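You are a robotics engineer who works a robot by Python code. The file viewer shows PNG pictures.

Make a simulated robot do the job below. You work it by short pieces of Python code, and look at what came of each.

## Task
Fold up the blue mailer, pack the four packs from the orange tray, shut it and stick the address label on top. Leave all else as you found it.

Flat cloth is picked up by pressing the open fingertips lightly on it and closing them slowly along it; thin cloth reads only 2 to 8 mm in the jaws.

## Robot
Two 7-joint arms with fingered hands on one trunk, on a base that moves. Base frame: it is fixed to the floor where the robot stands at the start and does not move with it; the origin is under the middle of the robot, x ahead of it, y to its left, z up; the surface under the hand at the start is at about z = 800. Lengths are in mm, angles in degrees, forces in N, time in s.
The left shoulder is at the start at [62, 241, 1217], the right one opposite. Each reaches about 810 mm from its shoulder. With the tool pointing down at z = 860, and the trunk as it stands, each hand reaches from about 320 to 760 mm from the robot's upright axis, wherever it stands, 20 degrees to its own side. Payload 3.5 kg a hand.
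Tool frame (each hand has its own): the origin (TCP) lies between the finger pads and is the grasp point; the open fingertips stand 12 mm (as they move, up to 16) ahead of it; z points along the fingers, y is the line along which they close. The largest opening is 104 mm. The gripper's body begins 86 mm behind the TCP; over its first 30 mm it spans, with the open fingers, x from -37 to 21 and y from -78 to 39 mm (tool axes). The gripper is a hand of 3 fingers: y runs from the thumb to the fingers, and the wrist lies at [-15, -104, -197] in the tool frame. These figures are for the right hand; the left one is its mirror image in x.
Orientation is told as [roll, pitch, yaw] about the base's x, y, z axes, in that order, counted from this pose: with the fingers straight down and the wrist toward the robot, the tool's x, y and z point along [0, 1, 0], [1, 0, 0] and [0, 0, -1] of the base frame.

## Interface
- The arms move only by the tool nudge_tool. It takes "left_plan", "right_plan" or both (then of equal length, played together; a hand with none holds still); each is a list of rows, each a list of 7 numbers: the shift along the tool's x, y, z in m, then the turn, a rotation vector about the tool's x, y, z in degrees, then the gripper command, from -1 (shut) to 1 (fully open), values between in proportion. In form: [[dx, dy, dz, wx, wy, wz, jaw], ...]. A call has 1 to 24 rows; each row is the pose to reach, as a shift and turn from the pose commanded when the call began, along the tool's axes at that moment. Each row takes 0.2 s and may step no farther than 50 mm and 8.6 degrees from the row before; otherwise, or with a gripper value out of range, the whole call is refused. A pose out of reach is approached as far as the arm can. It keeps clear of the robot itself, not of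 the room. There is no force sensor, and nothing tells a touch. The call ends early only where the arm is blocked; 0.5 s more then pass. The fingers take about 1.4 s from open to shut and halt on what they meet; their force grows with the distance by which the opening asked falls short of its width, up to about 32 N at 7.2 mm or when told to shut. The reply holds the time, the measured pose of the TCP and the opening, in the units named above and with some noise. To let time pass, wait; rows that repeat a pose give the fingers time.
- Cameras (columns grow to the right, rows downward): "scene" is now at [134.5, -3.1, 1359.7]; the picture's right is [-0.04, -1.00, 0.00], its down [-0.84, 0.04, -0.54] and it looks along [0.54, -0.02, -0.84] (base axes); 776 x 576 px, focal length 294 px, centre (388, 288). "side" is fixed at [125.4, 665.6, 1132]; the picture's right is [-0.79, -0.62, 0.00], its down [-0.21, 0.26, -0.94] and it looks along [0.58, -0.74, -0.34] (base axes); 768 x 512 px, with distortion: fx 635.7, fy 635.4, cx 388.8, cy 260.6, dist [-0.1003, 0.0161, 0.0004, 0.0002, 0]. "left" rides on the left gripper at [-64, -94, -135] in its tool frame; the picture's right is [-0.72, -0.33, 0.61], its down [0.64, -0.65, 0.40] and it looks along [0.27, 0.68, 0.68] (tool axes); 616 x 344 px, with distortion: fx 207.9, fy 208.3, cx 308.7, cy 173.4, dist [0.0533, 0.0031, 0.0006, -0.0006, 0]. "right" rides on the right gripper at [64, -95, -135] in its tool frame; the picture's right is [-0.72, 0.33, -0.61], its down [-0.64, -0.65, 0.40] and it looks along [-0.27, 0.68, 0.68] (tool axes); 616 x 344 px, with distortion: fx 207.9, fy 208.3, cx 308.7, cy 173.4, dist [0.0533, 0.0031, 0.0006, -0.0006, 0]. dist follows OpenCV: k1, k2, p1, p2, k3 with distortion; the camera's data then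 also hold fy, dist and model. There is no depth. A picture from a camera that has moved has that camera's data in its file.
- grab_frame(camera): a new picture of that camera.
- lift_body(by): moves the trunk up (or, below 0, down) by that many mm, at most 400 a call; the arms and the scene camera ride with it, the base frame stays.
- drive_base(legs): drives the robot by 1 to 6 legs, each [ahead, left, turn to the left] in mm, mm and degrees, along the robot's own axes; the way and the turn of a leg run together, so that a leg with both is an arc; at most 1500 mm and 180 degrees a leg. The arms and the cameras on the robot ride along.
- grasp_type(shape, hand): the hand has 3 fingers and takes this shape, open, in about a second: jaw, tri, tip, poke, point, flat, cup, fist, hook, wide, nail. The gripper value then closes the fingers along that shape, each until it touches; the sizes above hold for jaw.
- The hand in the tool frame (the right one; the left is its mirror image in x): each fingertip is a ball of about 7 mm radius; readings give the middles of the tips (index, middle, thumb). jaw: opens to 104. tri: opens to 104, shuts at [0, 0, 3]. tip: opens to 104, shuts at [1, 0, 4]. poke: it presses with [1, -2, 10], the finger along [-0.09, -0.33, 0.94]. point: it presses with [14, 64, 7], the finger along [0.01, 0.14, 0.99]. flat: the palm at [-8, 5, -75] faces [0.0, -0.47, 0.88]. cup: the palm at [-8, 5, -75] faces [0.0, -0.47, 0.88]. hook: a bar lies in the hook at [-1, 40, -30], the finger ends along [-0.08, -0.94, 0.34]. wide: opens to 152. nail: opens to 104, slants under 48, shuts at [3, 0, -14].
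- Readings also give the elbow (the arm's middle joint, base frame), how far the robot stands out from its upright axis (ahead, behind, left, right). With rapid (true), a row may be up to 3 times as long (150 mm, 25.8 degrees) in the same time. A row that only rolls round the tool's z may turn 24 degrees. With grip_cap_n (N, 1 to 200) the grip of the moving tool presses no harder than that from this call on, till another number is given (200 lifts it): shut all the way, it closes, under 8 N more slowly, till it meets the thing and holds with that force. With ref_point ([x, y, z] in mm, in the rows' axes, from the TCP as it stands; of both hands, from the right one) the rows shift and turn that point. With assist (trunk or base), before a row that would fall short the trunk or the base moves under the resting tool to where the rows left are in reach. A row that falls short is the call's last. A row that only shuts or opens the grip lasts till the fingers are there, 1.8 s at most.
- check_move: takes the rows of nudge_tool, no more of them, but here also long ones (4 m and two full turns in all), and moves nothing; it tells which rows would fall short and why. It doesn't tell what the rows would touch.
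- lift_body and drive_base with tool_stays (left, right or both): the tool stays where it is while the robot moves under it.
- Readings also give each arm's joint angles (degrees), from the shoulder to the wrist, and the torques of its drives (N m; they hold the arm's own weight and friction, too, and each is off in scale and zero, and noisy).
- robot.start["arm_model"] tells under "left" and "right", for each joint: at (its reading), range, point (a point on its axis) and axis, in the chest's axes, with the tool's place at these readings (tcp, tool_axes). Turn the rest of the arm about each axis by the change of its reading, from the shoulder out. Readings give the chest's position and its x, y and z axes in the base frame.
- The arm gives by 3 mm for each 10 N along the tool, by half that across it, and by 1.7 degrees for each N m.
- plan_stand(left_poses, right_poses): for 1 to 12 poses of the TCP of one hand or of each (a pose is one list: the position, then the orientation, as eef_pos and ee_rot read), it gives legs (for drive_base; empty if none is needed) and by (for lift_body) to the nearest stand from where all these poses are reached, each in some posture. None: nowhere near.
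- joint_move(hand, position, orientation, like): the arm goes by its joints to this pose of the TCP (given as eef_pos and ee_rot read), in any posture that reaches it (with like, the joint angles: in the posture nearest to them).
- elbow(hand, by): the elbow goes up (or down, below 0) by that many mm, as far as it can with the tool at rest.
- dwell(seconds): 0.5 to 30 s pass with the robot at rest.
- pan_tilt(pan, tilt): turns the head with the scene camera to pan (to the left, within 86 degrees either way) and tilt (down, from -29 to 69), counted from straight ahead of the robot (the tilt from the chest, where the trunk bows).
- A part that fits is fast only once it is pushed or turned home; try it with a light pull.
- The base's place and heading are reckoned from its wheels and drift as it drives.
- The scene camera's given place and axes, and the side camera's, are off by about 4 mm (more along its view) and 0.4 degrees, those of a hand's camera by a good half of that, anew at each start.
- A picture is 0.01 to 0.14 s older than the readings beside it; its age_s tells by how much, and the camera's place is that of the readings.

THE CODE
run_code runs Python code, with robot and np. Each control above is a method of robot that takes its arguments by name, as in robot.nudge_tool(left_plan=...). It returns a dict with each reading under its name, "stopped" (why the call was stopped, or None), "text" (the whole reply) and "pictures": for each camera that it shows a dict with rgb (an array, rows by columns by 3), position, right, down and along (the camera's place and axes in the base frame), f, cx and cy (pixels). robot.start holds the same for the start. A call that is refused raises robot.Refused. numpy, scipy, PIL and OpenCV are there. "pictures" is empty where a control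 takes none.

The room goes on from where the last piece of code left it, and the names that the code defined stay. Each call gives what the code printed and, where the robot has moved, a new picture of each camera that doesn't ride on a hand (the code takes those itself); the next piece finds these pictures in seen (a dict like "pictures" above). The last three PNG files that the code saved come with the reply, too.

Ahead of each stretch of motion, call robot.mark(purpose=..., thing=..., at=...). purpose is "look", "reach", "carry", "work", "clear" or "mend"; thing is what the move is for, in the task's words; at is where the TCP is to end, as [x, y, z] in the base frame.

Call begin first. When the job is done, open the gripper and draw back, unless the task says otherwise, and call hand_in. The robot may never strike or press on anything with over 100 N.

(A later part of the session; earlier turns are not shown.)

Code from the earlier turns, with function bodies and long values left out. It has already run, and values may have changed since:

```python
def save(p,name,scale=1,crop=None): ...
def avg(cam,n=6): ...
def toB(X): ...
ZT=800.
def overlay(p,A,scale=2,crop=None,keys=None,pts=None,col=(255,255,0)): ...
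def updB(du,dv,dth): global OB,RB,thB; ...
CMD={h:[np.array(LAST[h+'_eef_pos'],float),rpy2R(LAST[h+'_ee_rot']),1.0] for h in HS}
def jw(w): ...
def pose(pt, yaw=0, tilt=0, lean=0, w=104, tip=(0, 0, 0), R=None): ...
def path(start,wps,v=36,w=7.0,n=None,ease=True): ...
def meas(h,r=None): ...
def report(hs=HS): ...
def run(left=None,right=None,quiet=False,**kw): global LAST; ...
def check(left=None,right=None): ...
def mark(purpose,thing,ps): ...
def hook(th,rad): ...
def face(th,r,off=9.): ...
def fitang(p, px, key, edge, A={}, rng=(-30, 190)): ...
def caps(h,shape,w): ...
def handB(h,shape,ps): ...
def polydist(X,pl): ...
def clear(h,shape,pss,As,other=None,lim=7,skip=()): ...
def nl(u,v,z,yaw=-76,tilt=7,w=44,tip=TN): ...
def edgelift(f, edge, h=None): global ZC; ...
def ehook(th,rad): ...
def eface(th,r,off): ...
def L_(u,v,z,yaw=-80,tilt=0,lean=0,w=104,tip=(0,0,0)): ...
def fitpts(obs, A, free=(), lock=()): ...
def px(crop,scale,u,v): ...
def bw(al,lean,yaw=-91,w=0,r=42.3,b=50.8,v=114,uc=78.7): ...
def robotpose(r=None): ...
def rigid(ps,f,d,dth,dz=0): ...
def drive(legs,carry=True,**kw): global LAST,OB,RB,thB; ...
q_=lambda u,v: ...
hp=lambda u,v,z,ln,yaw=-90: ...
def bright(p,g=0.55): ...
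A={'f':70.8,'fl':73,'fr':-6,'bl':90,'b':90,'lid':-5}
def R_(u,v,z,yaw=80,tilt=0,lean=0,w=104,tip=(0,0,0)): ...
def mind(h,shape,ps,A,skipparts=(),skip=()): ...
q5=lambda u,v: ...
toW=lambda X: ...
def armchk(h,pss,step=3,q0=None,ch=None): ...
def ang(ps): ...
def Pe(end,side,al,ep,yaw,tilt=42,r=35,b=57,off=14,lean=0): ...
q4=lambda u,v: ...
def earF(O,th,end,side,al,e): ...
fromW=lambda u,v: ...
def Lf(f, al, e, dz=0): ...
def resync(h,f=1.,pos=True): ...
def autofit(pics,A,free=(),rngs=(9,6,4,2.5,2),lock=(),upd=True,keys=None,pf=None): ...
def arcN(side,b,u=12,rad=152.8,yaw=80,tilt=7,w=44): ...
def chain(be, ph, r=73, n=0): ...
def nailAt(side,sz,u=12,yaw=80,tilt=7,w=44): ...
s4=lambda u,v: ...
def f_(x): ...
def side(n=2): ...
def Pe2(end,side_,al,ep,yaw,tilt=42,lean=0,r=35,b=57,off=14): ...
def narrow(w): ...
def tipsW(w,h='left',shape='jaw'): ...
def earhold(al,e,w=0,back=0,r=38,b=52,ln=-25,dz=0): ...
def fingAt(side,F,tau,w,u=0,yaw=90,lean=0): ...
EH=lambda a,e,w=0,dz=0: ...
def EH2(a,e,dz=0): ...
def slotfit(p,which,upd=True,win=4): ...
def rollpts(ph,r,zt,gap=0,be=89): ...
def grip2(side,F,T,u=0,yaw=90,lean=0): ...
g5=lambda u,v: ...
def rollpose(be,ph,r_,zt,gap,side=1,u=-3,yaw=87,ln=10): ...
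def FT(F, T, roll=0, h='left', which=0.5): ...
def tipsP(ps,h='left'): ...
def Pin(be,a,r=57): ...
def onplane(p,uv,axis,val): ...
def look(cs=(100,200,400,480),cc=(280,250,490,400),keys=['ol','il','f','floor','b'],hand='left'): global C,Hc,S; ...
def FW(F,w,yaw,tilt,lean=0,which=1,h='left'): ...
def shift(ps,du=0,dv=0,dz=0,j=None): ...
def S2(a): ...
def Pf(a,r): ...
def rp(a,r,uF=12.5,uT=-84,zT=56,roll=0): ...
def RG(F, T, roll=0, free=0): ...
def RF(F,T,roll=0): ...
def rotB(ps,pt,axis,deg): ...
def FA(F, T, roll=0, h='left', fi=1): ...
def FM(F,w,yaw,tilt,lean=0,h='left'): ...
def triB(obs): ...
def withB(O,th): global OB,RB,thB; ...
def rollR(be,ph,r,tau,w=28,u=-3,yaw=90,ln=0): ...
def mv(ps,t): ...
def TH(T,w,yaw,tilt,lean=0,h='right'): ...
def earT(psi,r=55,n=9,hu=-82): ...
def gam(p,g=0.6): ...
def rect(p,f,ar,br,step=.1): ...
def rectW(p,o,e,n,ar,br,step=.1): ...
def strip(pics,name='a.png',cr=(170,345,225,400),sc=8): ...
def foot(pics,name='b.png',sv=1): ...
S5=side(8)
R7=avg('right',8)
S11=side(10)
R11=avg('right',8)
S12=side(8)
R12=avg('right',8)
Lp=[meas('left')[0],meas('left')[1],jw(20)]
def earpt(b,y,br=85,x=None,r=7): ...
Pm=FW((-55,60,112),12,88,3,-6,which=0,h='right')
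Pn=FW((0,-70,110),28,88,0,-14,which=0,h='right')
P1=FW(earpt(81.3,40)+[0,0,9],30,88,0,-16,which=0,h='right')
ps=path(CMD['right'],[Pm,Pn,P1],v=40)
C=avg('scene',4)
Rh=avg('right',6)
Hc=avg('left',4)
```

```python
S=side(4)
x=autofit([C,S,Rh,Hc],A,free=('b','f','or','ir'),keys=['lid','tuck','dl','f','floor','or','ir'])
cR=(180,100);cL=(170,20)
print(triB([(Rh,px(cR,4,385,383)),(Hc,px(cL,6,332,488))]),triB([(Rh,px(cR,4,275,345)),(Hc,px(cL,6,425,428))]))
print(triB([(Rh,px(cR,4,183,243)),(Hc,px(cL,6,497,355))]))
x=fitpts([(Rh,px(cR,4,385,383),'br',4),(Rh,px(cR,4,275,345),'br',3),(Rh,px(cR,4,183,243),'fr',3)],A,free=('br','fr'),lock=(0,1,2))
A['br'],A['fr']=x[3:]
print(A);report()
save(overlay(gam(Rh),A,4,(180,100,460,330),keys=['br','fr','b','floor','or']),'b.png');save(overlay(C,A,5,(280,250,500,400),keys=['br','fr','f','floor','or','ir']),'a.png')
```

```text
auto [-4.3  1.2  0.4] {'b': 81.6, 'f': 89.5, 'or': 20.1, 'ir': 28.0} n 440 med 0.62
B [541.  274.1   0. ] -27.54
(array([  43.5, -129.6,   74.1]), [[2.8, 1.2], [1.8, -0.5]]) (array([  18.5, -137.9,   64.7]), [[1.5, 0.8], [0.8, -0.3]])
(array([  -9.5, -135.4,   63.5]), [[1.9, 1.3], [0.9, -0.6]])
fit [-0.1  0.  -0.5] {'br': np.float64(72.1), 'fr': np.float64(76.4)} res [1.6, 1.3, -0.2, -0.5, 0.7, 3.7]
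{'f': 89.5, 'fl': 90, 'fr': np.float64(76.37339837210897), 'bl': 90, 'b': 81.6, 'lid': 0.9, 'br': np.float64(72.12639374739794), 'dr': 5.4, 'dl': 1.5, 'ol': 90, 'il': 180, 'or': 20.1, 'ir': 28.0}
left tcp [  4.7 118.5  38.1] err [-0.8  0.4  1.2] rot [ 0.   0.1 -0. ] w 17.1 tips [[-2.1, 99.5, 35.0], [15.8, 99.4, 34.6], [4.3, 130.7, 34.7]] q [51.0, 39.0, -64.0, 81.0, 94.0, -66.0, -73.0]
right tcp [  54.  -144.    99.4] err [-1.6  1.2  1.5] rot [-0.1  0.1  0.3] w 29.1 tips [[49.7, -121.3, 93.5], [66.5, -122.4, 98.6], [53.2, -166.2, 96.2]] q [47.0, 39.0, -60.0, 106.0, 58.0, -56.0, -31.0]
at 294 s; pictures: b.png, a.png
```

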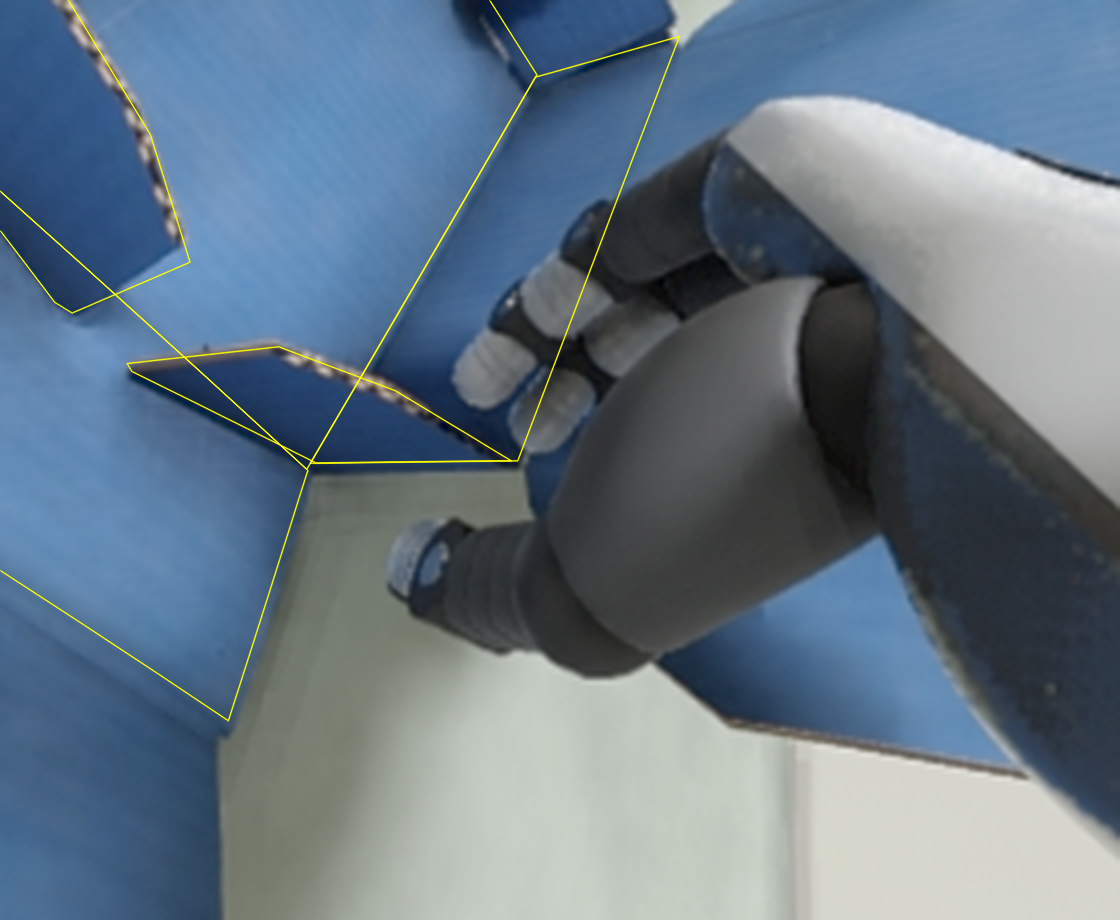

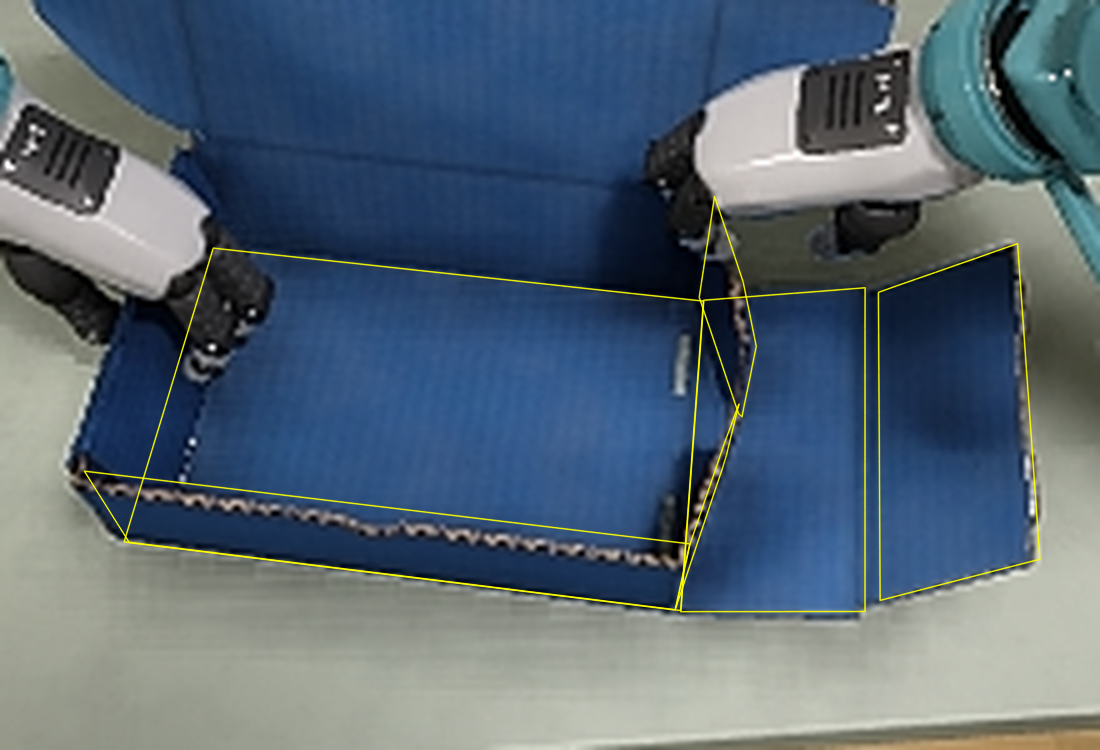

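```python
A['f']=84
resync('right')
E=lambda p,ln=-16:FW(p,30,88,0,ln,which=0,h='right')
ps=[E((50,-128,90)),E((50,-129,84)),E((50,-129,80)),E((49,-126,78)),E((47,-122,76.5)),E((44,-119,75.5)),E((41,-118,74.5))]
mark('mend','back wall of the mailer',ps)
run(right=ps)
C=avg('scene',4);Rh=avg('right',6);Hc=avg('left',4);S=side(4)
A['b']=88;A['br']=90
x=autofit([C],A,free=('b',),keys=['lid','tuck','dl','floor'],upd=False)
save(overlay(gam(Rh),A,4,(180,100,460,330),keys=['br','fr','b','floor','or']),'b.png');save(overlay(C,A,4,(260,170,510,390),keys=['br','fr','f','floor','or','ir','lid','tuck']),'a.png')
```

```text
["right joints allow a turn about the tool's z of: [110.0, -190.0]"]
t 296.2
left tcp [  4.5 118.7  38.1] err [-1.   0.6  1.2] rot [ 0.   0.1 -0. ] w 16.6 tips [[-2.3, 99.6, 35.0], [15.6, 99.6, 34.6], [4.4, 132.0, 33.8]] q [51.0, 39.0, -64.0, 81.0, 94.0, -66.0, -73.0]
right tcp [  45.1 -140.9   79.3] err [ 0.2 -0.8 -0.4] rot [ 0.1 -0.3 -0.3] w 30.7 tips [[41.1, -117.2, 73.7], [57.6, -119.4, 78.7], [45.0, -164.5, 76.6]] q [44.0, 39.0, -61.0, 106.0, 55.0, -53.0, -31.0]
auto [-0.2  3.  -0.7] {'b': 80.8} n 115 med 0.15
at 296 s; pictures: scene, side, b.png, a.png
```

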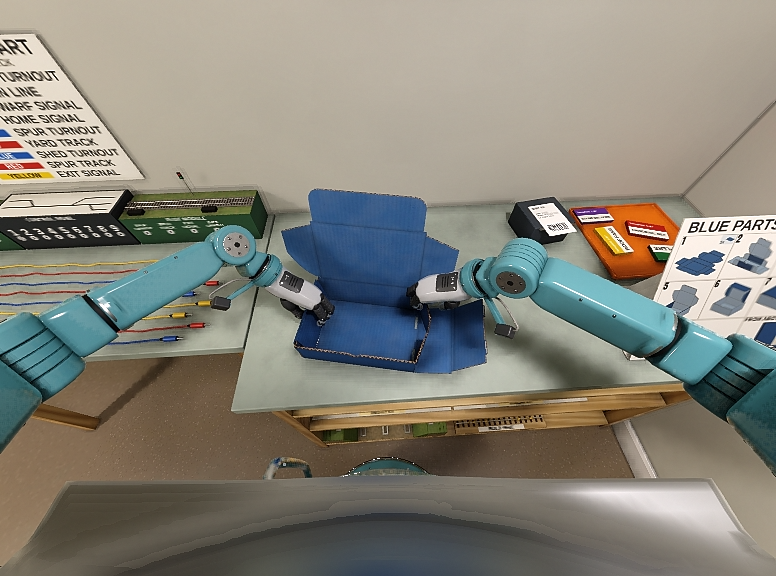

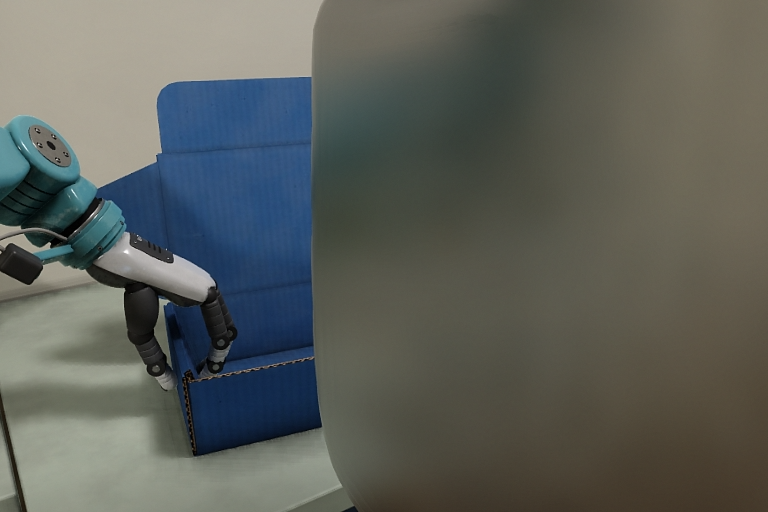

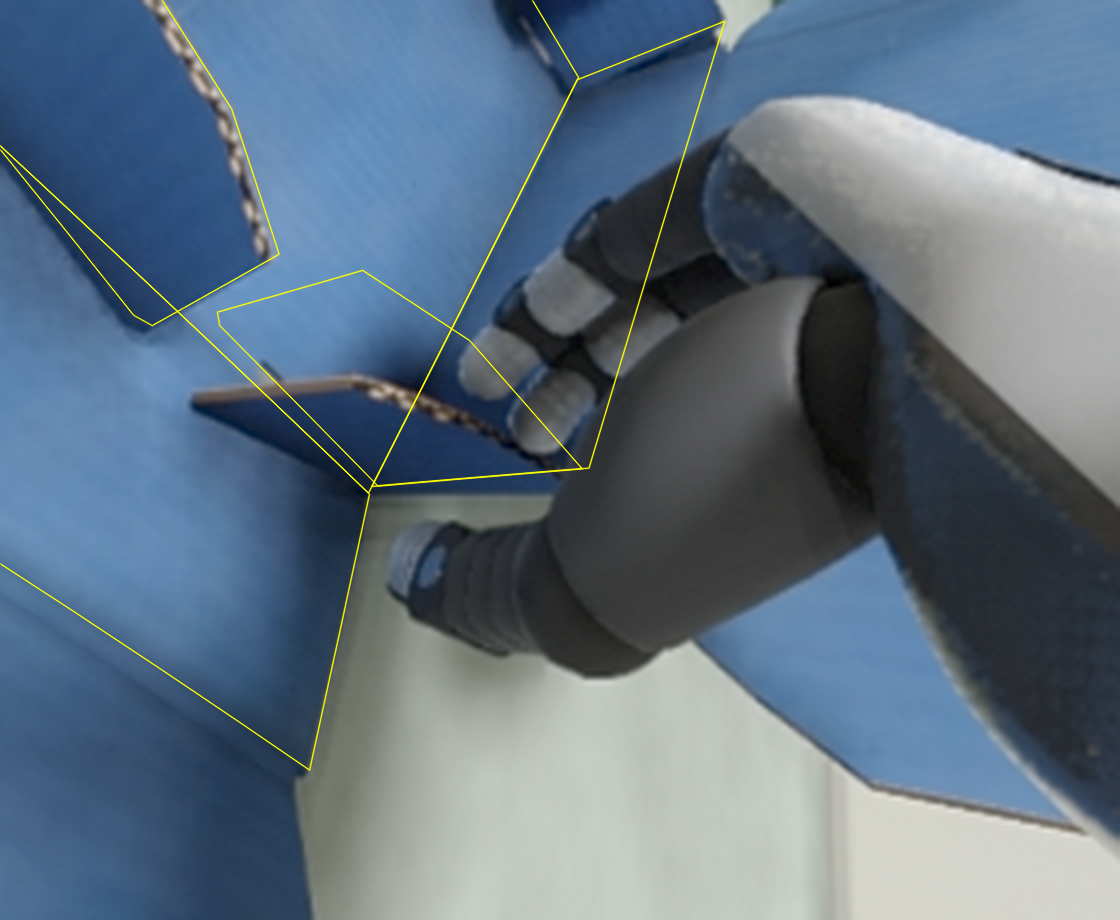

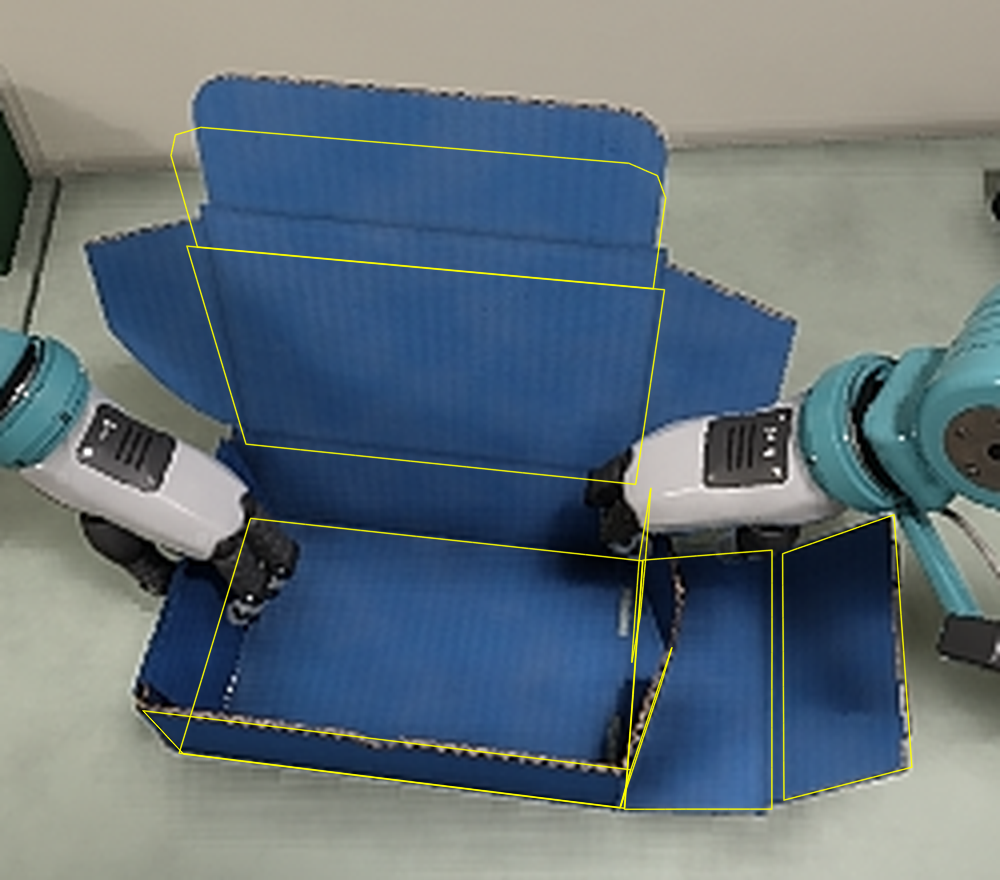

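```python
A['b']=81;A['br']=72
G=lambda p,w,ln=-16:pose(p,89,0,ln,w=w,tip=(-1,0,3.5))
ps=path(CMD['right'],[G((44,-130,66),24),G((44,-119,60),10)],v=12)+[G((44,-118,60),0)]*2
clear('right','jaw',ps,A,skip=('br',))
run(right=ps,grip_cap_n=20)
G0=CMD['right']
ps=[shift(rotB(G0,(76,0,1.5),(0,1,0),-a),dz=-e) for a,e in ((1,2),(3,3),(5.5,3),(7.5,3))]
print([ (toB(p[0])-[0,0,ZT]).round(1).tolist() for p in ps])
run(right=ps)
C=avg('scene',4);Rh=avg('right',6);Hc=avg('left',4);S=side(4)
A['b']=88;A['br']=90
x=autofit([C],A,free=('b',),keys=['lid','tuck','dl','floor'],upd=False)
save(overlay(gam(Rh),A,4,(180,100,460,330),keys=['br','fr','b','floor','or']),'b.png');save(overlay(C,A,4,(260,170,510,390),keys=['br','fr','f','floor','or','ir','lid','tuck']),'a.png')
```

```text
["right joints allow a turn about the tool's z of: [100.0, -190.0]"]
t 298.6
left tcp [  4.7 118.7  38.1] err [-0.8  0.6  1.2] rot [ 0.   0.1 -0. ] w 16.6 tips [[-2.0, 99.6, 35.0], [15.9, 99.6, 34.6], [4.7, 132.0, 33.8]] q [51.0, 39.0, -64.0, 81.0, 94.0, -66.0, -73.0]
right tcp [  44.4 -118.7   63.5] err [ 2.3 -0.7  0.4] rot [ 0.1 -0.2 -0.4] w 5.1 tips [[37.7, -112.3, 58.1], [56.9, -110.5, 63.8], [44.3, -123.8, 62.7]] q [44.0, 35.0, -63.0, 103.0, 53.0, -52.0, -31.0]
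[[41.0, -118.0, 60.5], [38.9, -118.0, 58.2], [36.3, -118.0, 56.6], [34.3, -118.0, 55.1]]
["right joints allow a turn about the tool's z of: [80.0, -220.0]"]
t 299.9
left tcp [  4.5 118.7  38.1] err [-1.   0.6  1.2] rot [ 0.   0.1 -0. ] w 16.6 tips [[-2.3, 99.6, 35.0], [15.6, 99.6, 34.6], [4.4, 132.0, 33.8]] q [51.0, 39.0, -64.0, 81.0, 94.0, -66.0, -73.0]
right tcp [  34.6 -117.6   58.1] err [0.3 0.4 3. ] rot [ 0.5 -0.1 -0.6] w 5.1 tips [[30.4, -111.6, 52.7], [47.0, -109.4, 60.0], [34.6, -122.6, 57.2]] q [39.0, 36.0, -63.0, 108.0, 40.0, -49.0, -27.0]
auto [-0.3  3.  -0.9] {'b': 89.2} n 117 med 0.14
at 300 s; pictures: scene, side, b.png, a.png
```

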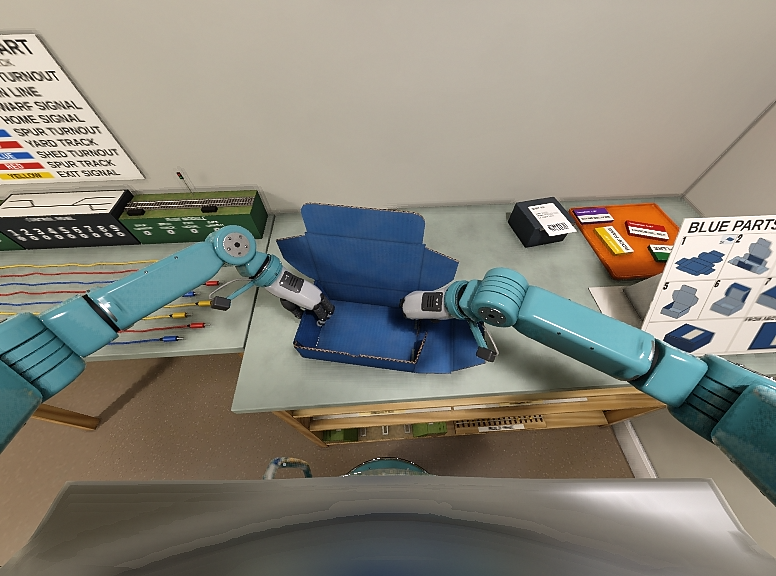

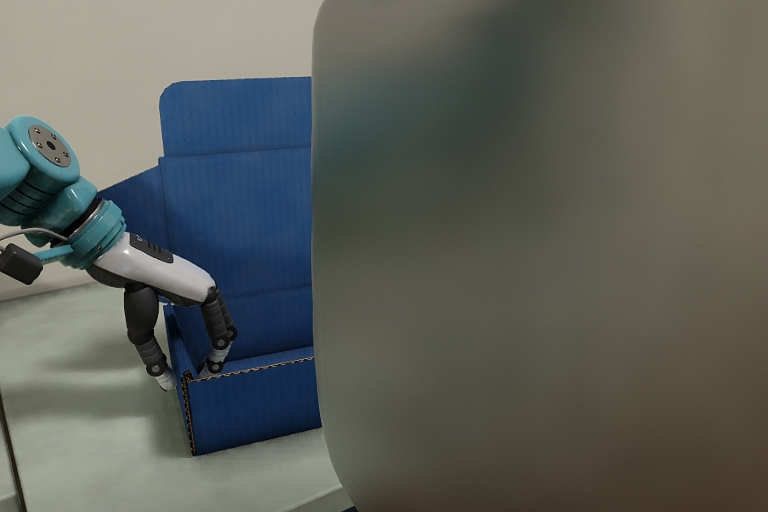

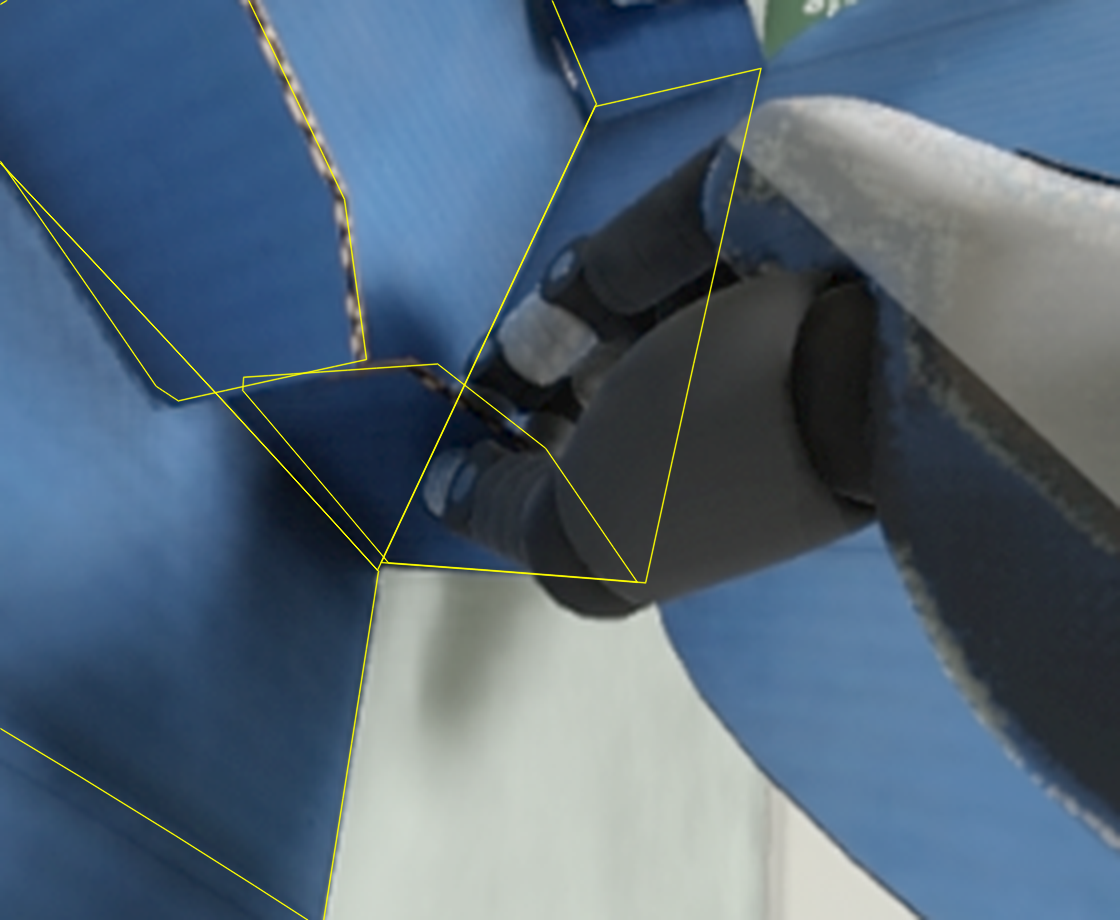

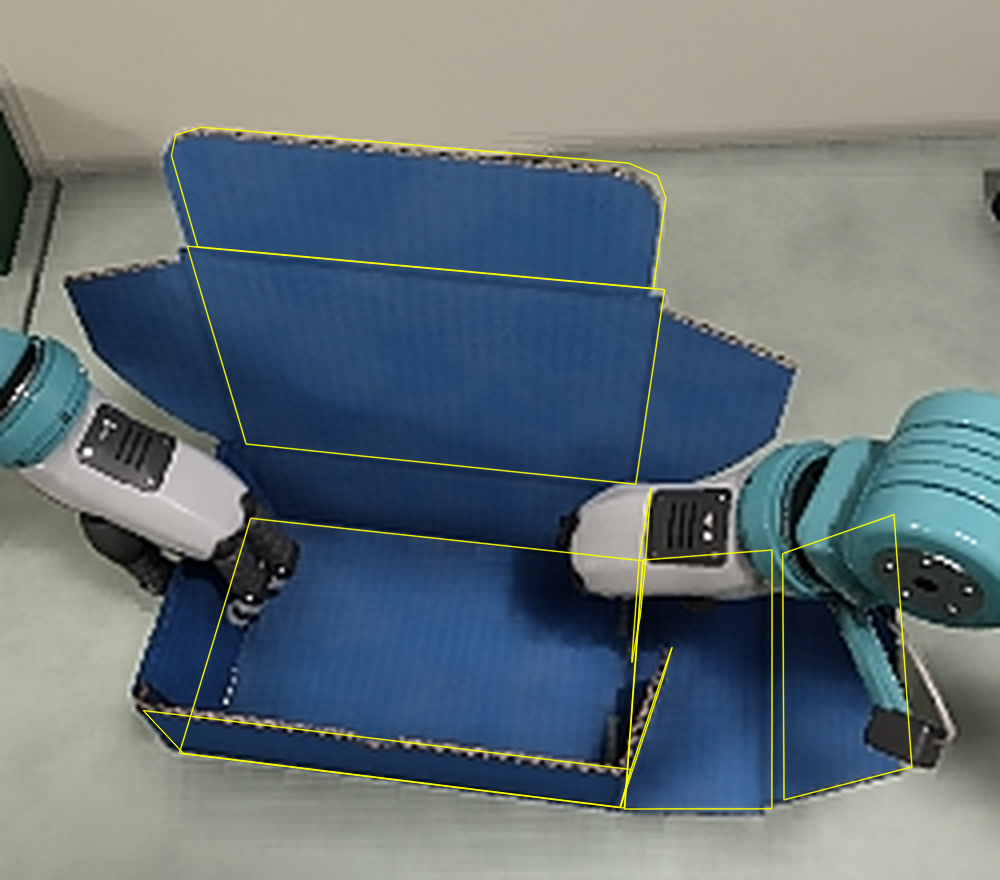

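```python
A['b']=89.2
updB(-0.2,2,-0.6)
L0=CMD['left']
ps=[shift(L0,dv=1.5,j=-1),shift(L0,dv=3,j=-1),shift(L0,dv=3.5,j=-1),shift(L0,dv=3.5,dz=-1,j=-1),shift(L0,dv=3.5,dz=-2,j=-1)]
mark('work','left side wall of the mailer',ps)
run(left=ps,grip_cap_n=200)
C=avg('scene',6);Rh=avg('right',8);S=side(6)
x=autofit([C],A,free=('b',),keys=['lid','tuck','dl','floor'],upd=False)
strip([S5,S11,S],cr=(178,357,206,385),sc=16);save(gam(Rh),'b.png',10,(290,60,390,140));save(gam(C),'c.png',10,(285,295,365,370))
```

```text
B [541.8 276.    0. ] -28.14
["left joints allow a turn about the tool's z of: [120.0, -180.0]"]
t 301.2
left tcp [  3.  120.3  36.8] err [-1.5  0.7  1.9] rot [-0.1  0.   0.1] w 12.3 tips [[-5.3, 106.2, 33.7], [14.2, 106.4, 35.1], [2.4, 124.8, 35.9]] q [51.0, 40.0, -64.0, 80.0, 94.0, -66.0, -74.0]
right tcp [  36.  -119.5   57.9] err [0.2 0.1 2.8] rot [ 0.5 -0.1 -0.6] w 5.1 tips [[32.6, -112.9, 53.6], [46.6, -111.8, 60.7], [35.6, -125.8, 56.7]] q [39.0, 36.0, -63.0, 108.0, 40.0, -49.0, -27.0]
auto [-0.4 -2.6 -0.1] {'b': 89.2} n 113 med 0.16
at 301 s; pictures: scene, side, a.png, b.png, c.png
```

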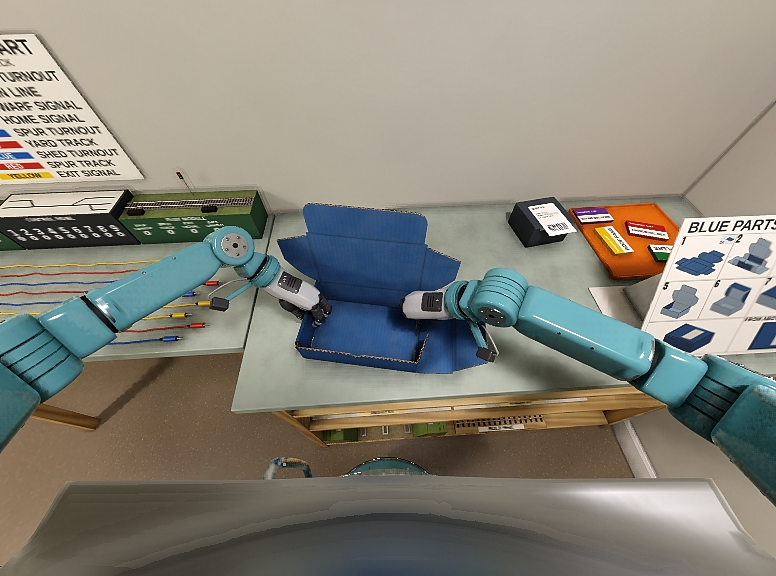

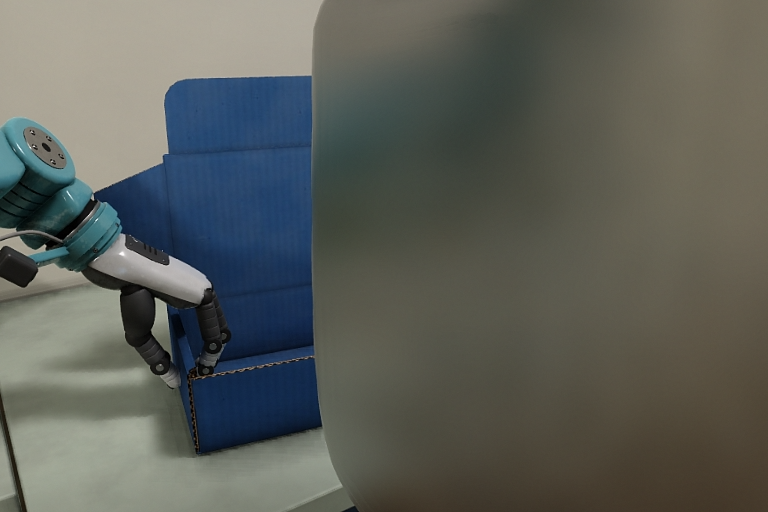

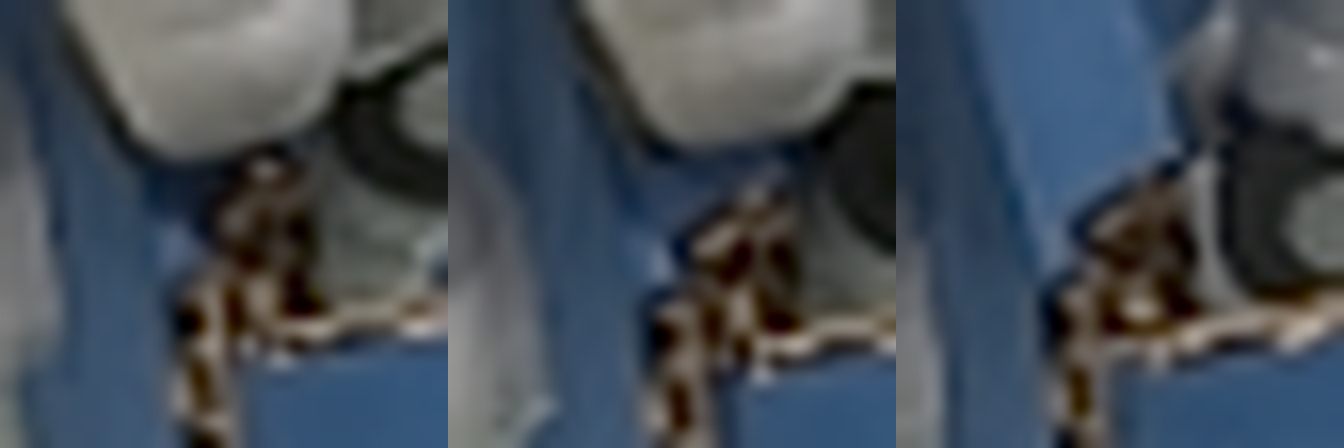

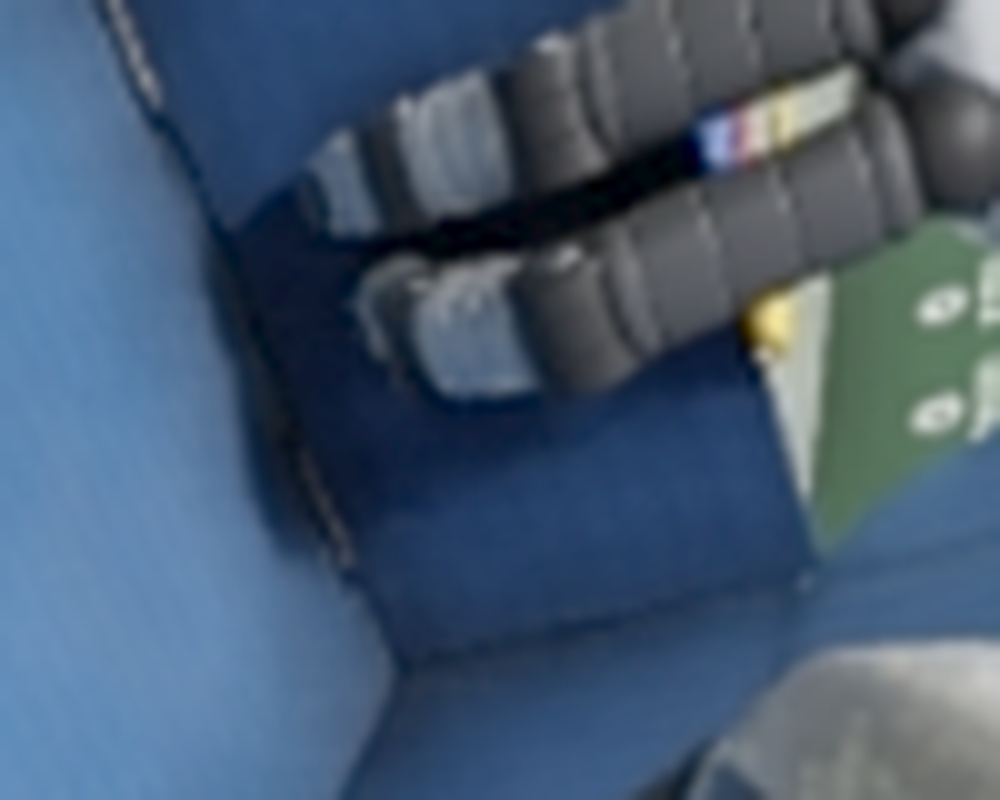

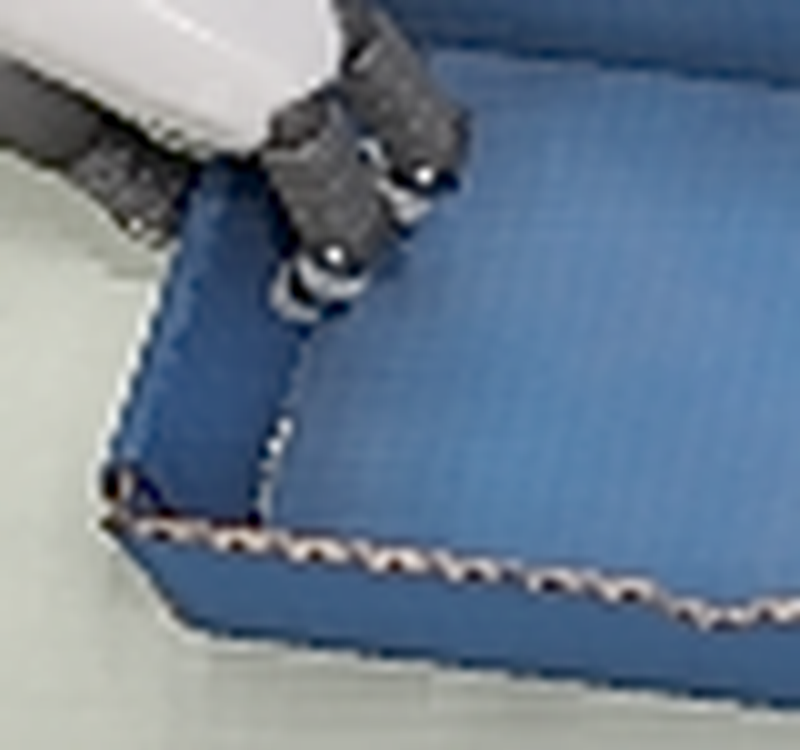

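```python
updB(-0.3,-2,0)
R0_=CMD['right']
w1=shift(R0_,dz=3,j=jw(22))
ps=path(R0_,[w1,G((18,-121,62),46,-17),G((-22,-123,60),46,-10),G((-40,-121,57),26,-6),G((-40,-118.5,57),10,-6)],v=20)+[G((-40,-118,57),0,-6)]*2
ps=[shift(R0_,dz=2,j=jw(20))]+ps
clear('right','jaw',ps,A,skip=('br',))
lp=[shift(CMD['left'],dz=-3.5)]
mark('mend','front wall of the mailer',ps)
run(left=lp,right=ps,grip_cap_n=200)
C=avg('scene',4);Rh=avg('right',6);S=side(4)
x=autofit([C],A,free=('b',),keys=['lid','tuck','dl','floor'],upd=False)
save(overlay(C,A,4,(260,170,510,390),keys=['br','fr','f','floor','or','ir','lid','tuck']),'a.png');save(gam(Rh),'b.png',2)
```

```text
B [540.6 274.4   0. ] -28.14
6 fr:thumbtip -5
7 fr:thumbtip -8
8 fr:thumbtip -8
["left joints allow a turn about the tool's z of: [120.0, -180.0]", "right joints allow a turn about the tool's z of: [110.0, -200.0]"]
t 304.3
left tcp [  1.8 121.2  33.5] err [-3.  -0.5  2.1] rot [-0.  -0.1 -0.2] w 13.1 tips [[-0.5, 108.3, 31.6], [12.9, 107.1, 31.8], [3.1, 125.3, 32.0]] q [50.0, 39.0, -64.0, 80.0, 94.0, -66.0, -74.0]
right tcp [ -42.5 -117.1   61.4] err [-1.1  0.9  1. ] rot [ 0.2 -0.3 -0.5] w 0.1 tips [[-47.6, -114.0, 56.9], [-30.2, -114.9, 59.9], [-42.5, -125.1, 59.6]] q [39.0, 38.0, -64.0, 114.0, 52.0, -57.0, -20.0]
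auto [-3.2  1.  -2. ] {'b': 89.5} n 111 med 0.14
at 304 s; pictures: scene, side, a.png, b.png
```

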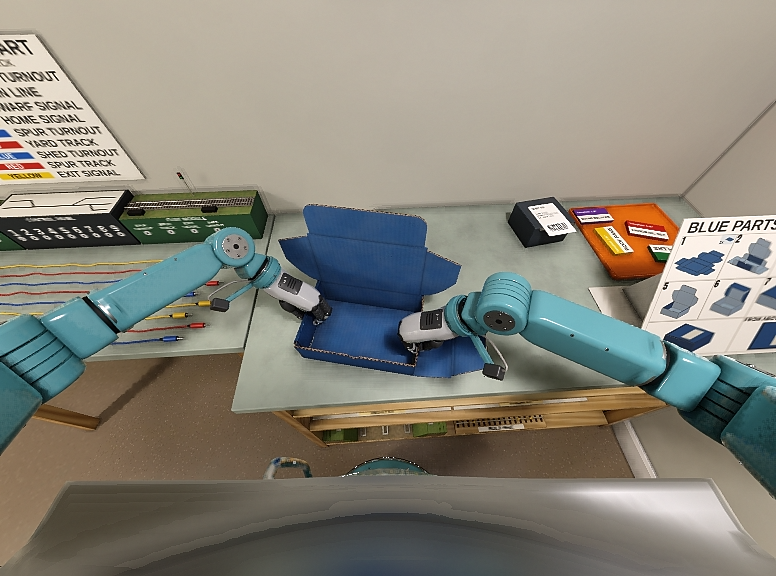

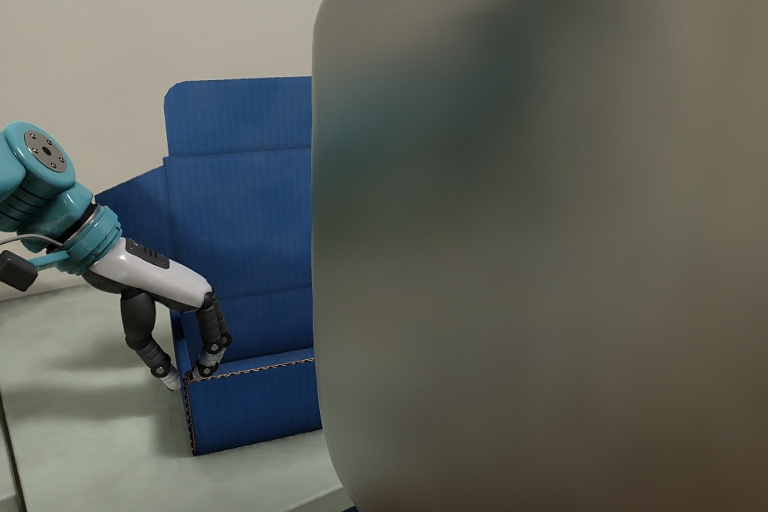

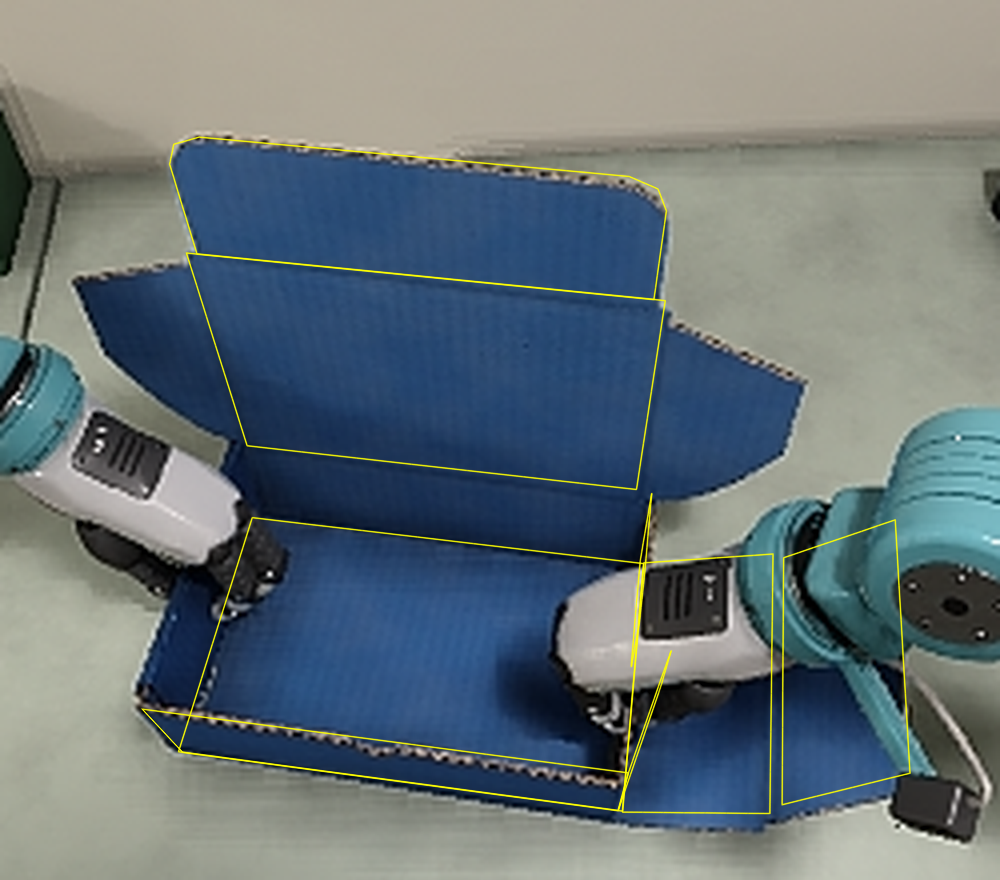

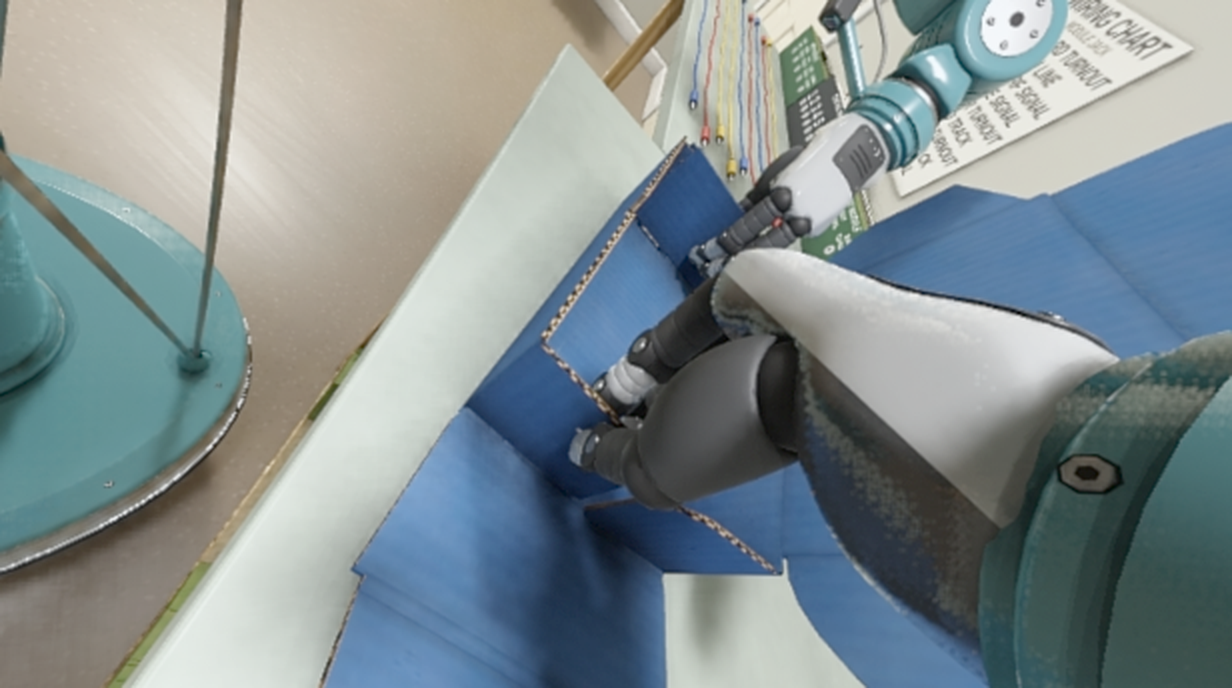

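```python
updB(-3.0,1.3,-2.0)
report()
G0=CMD['right']
ps=[shift(rotB(G0,(-76,0,1.5),(0,1,0),a),dz=-e,du=-1*min(a,1)) for a,e in ((.7,2.5),(2.2,4),(4,4.5),(5.3,4.5))]
run(right=ps)
C=avg('scene',6);Rh=avg('right',6);S=side(6);Hc=avg('left',4)
A['f']=89;A['fr']=90
x=autofit([C],A,free=('b',),keys=['lid','tuck','dl','floor'],upd=False)
save(overlay(C,A,5,(280,250,500,400),keys=['br','fr','f','floor','or','ir']),'a.png');save(gam(S),'b.png',6,(150,290,260,465));save(gam(Hc),'c.png',6,(280,90,420,200))
```

```text
B [538.5 277.    0. ] -30.14
left tcp [  0.6 120.   33.5] err [-3.  -0.6  2.1] rot [ 0.  -0.1 -0.2] w 13.1 tips [[-1.2, 107.0, 31.6], [12.2, 106.3, 31.8], [1.8, 124.1, 32.0]] q [50.0, 39.0, -64.0, 80.0, 94.0, -66.0, -74.0]
right tcp [ -35.3 -119.7   61.4] err [-1.2  0.9  1. ] rot [ 0.2 -0.3 -0.5] w 0.1 tips [[-40.5, -116.8, 56.9], [-23.1, -117.1, 59.9], [-35.1, -127.7, 59.6]] q [39.0, 38.0, -64.0, 114.0, 52.0, -57.0, -20.0]
["right joints allow a turn about the tool's z of: [130.0, -180.0]"]
t 305.6
left tcp [  0.8 120.   33.5] err [-2.8 -0.6  2.1] rot [ 0.  -0.2 -0.1] w 12.9 tips [[-3.6, 107.1, 31.5], [12.5, 106.4, 31.9], [0.4, 123.7, 32.2]] q [50.0, 39.0, -64.0, 80.0, 94.0, -66.0, -74.0]
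right tcp [ -30.2 -117.5   57.4] err [-0.3  3.   5.6] rot [ 0.5 -0.2 -0.2] w 0.1 tips [[-35.8, -114.7, 53.4], [-19.9, -114.0, 54.0], [-30.8, -126.2, 55.5]] q [41.0, 36.0, -64.0, 109.0, 61.0, -57.0, -24.0]
auto [-0.9 -0.9 -0.1] {'b': 89.6} n 110 med 0.15
at 306 s; pictures: scene, side, a.png, b.png, c.png
```

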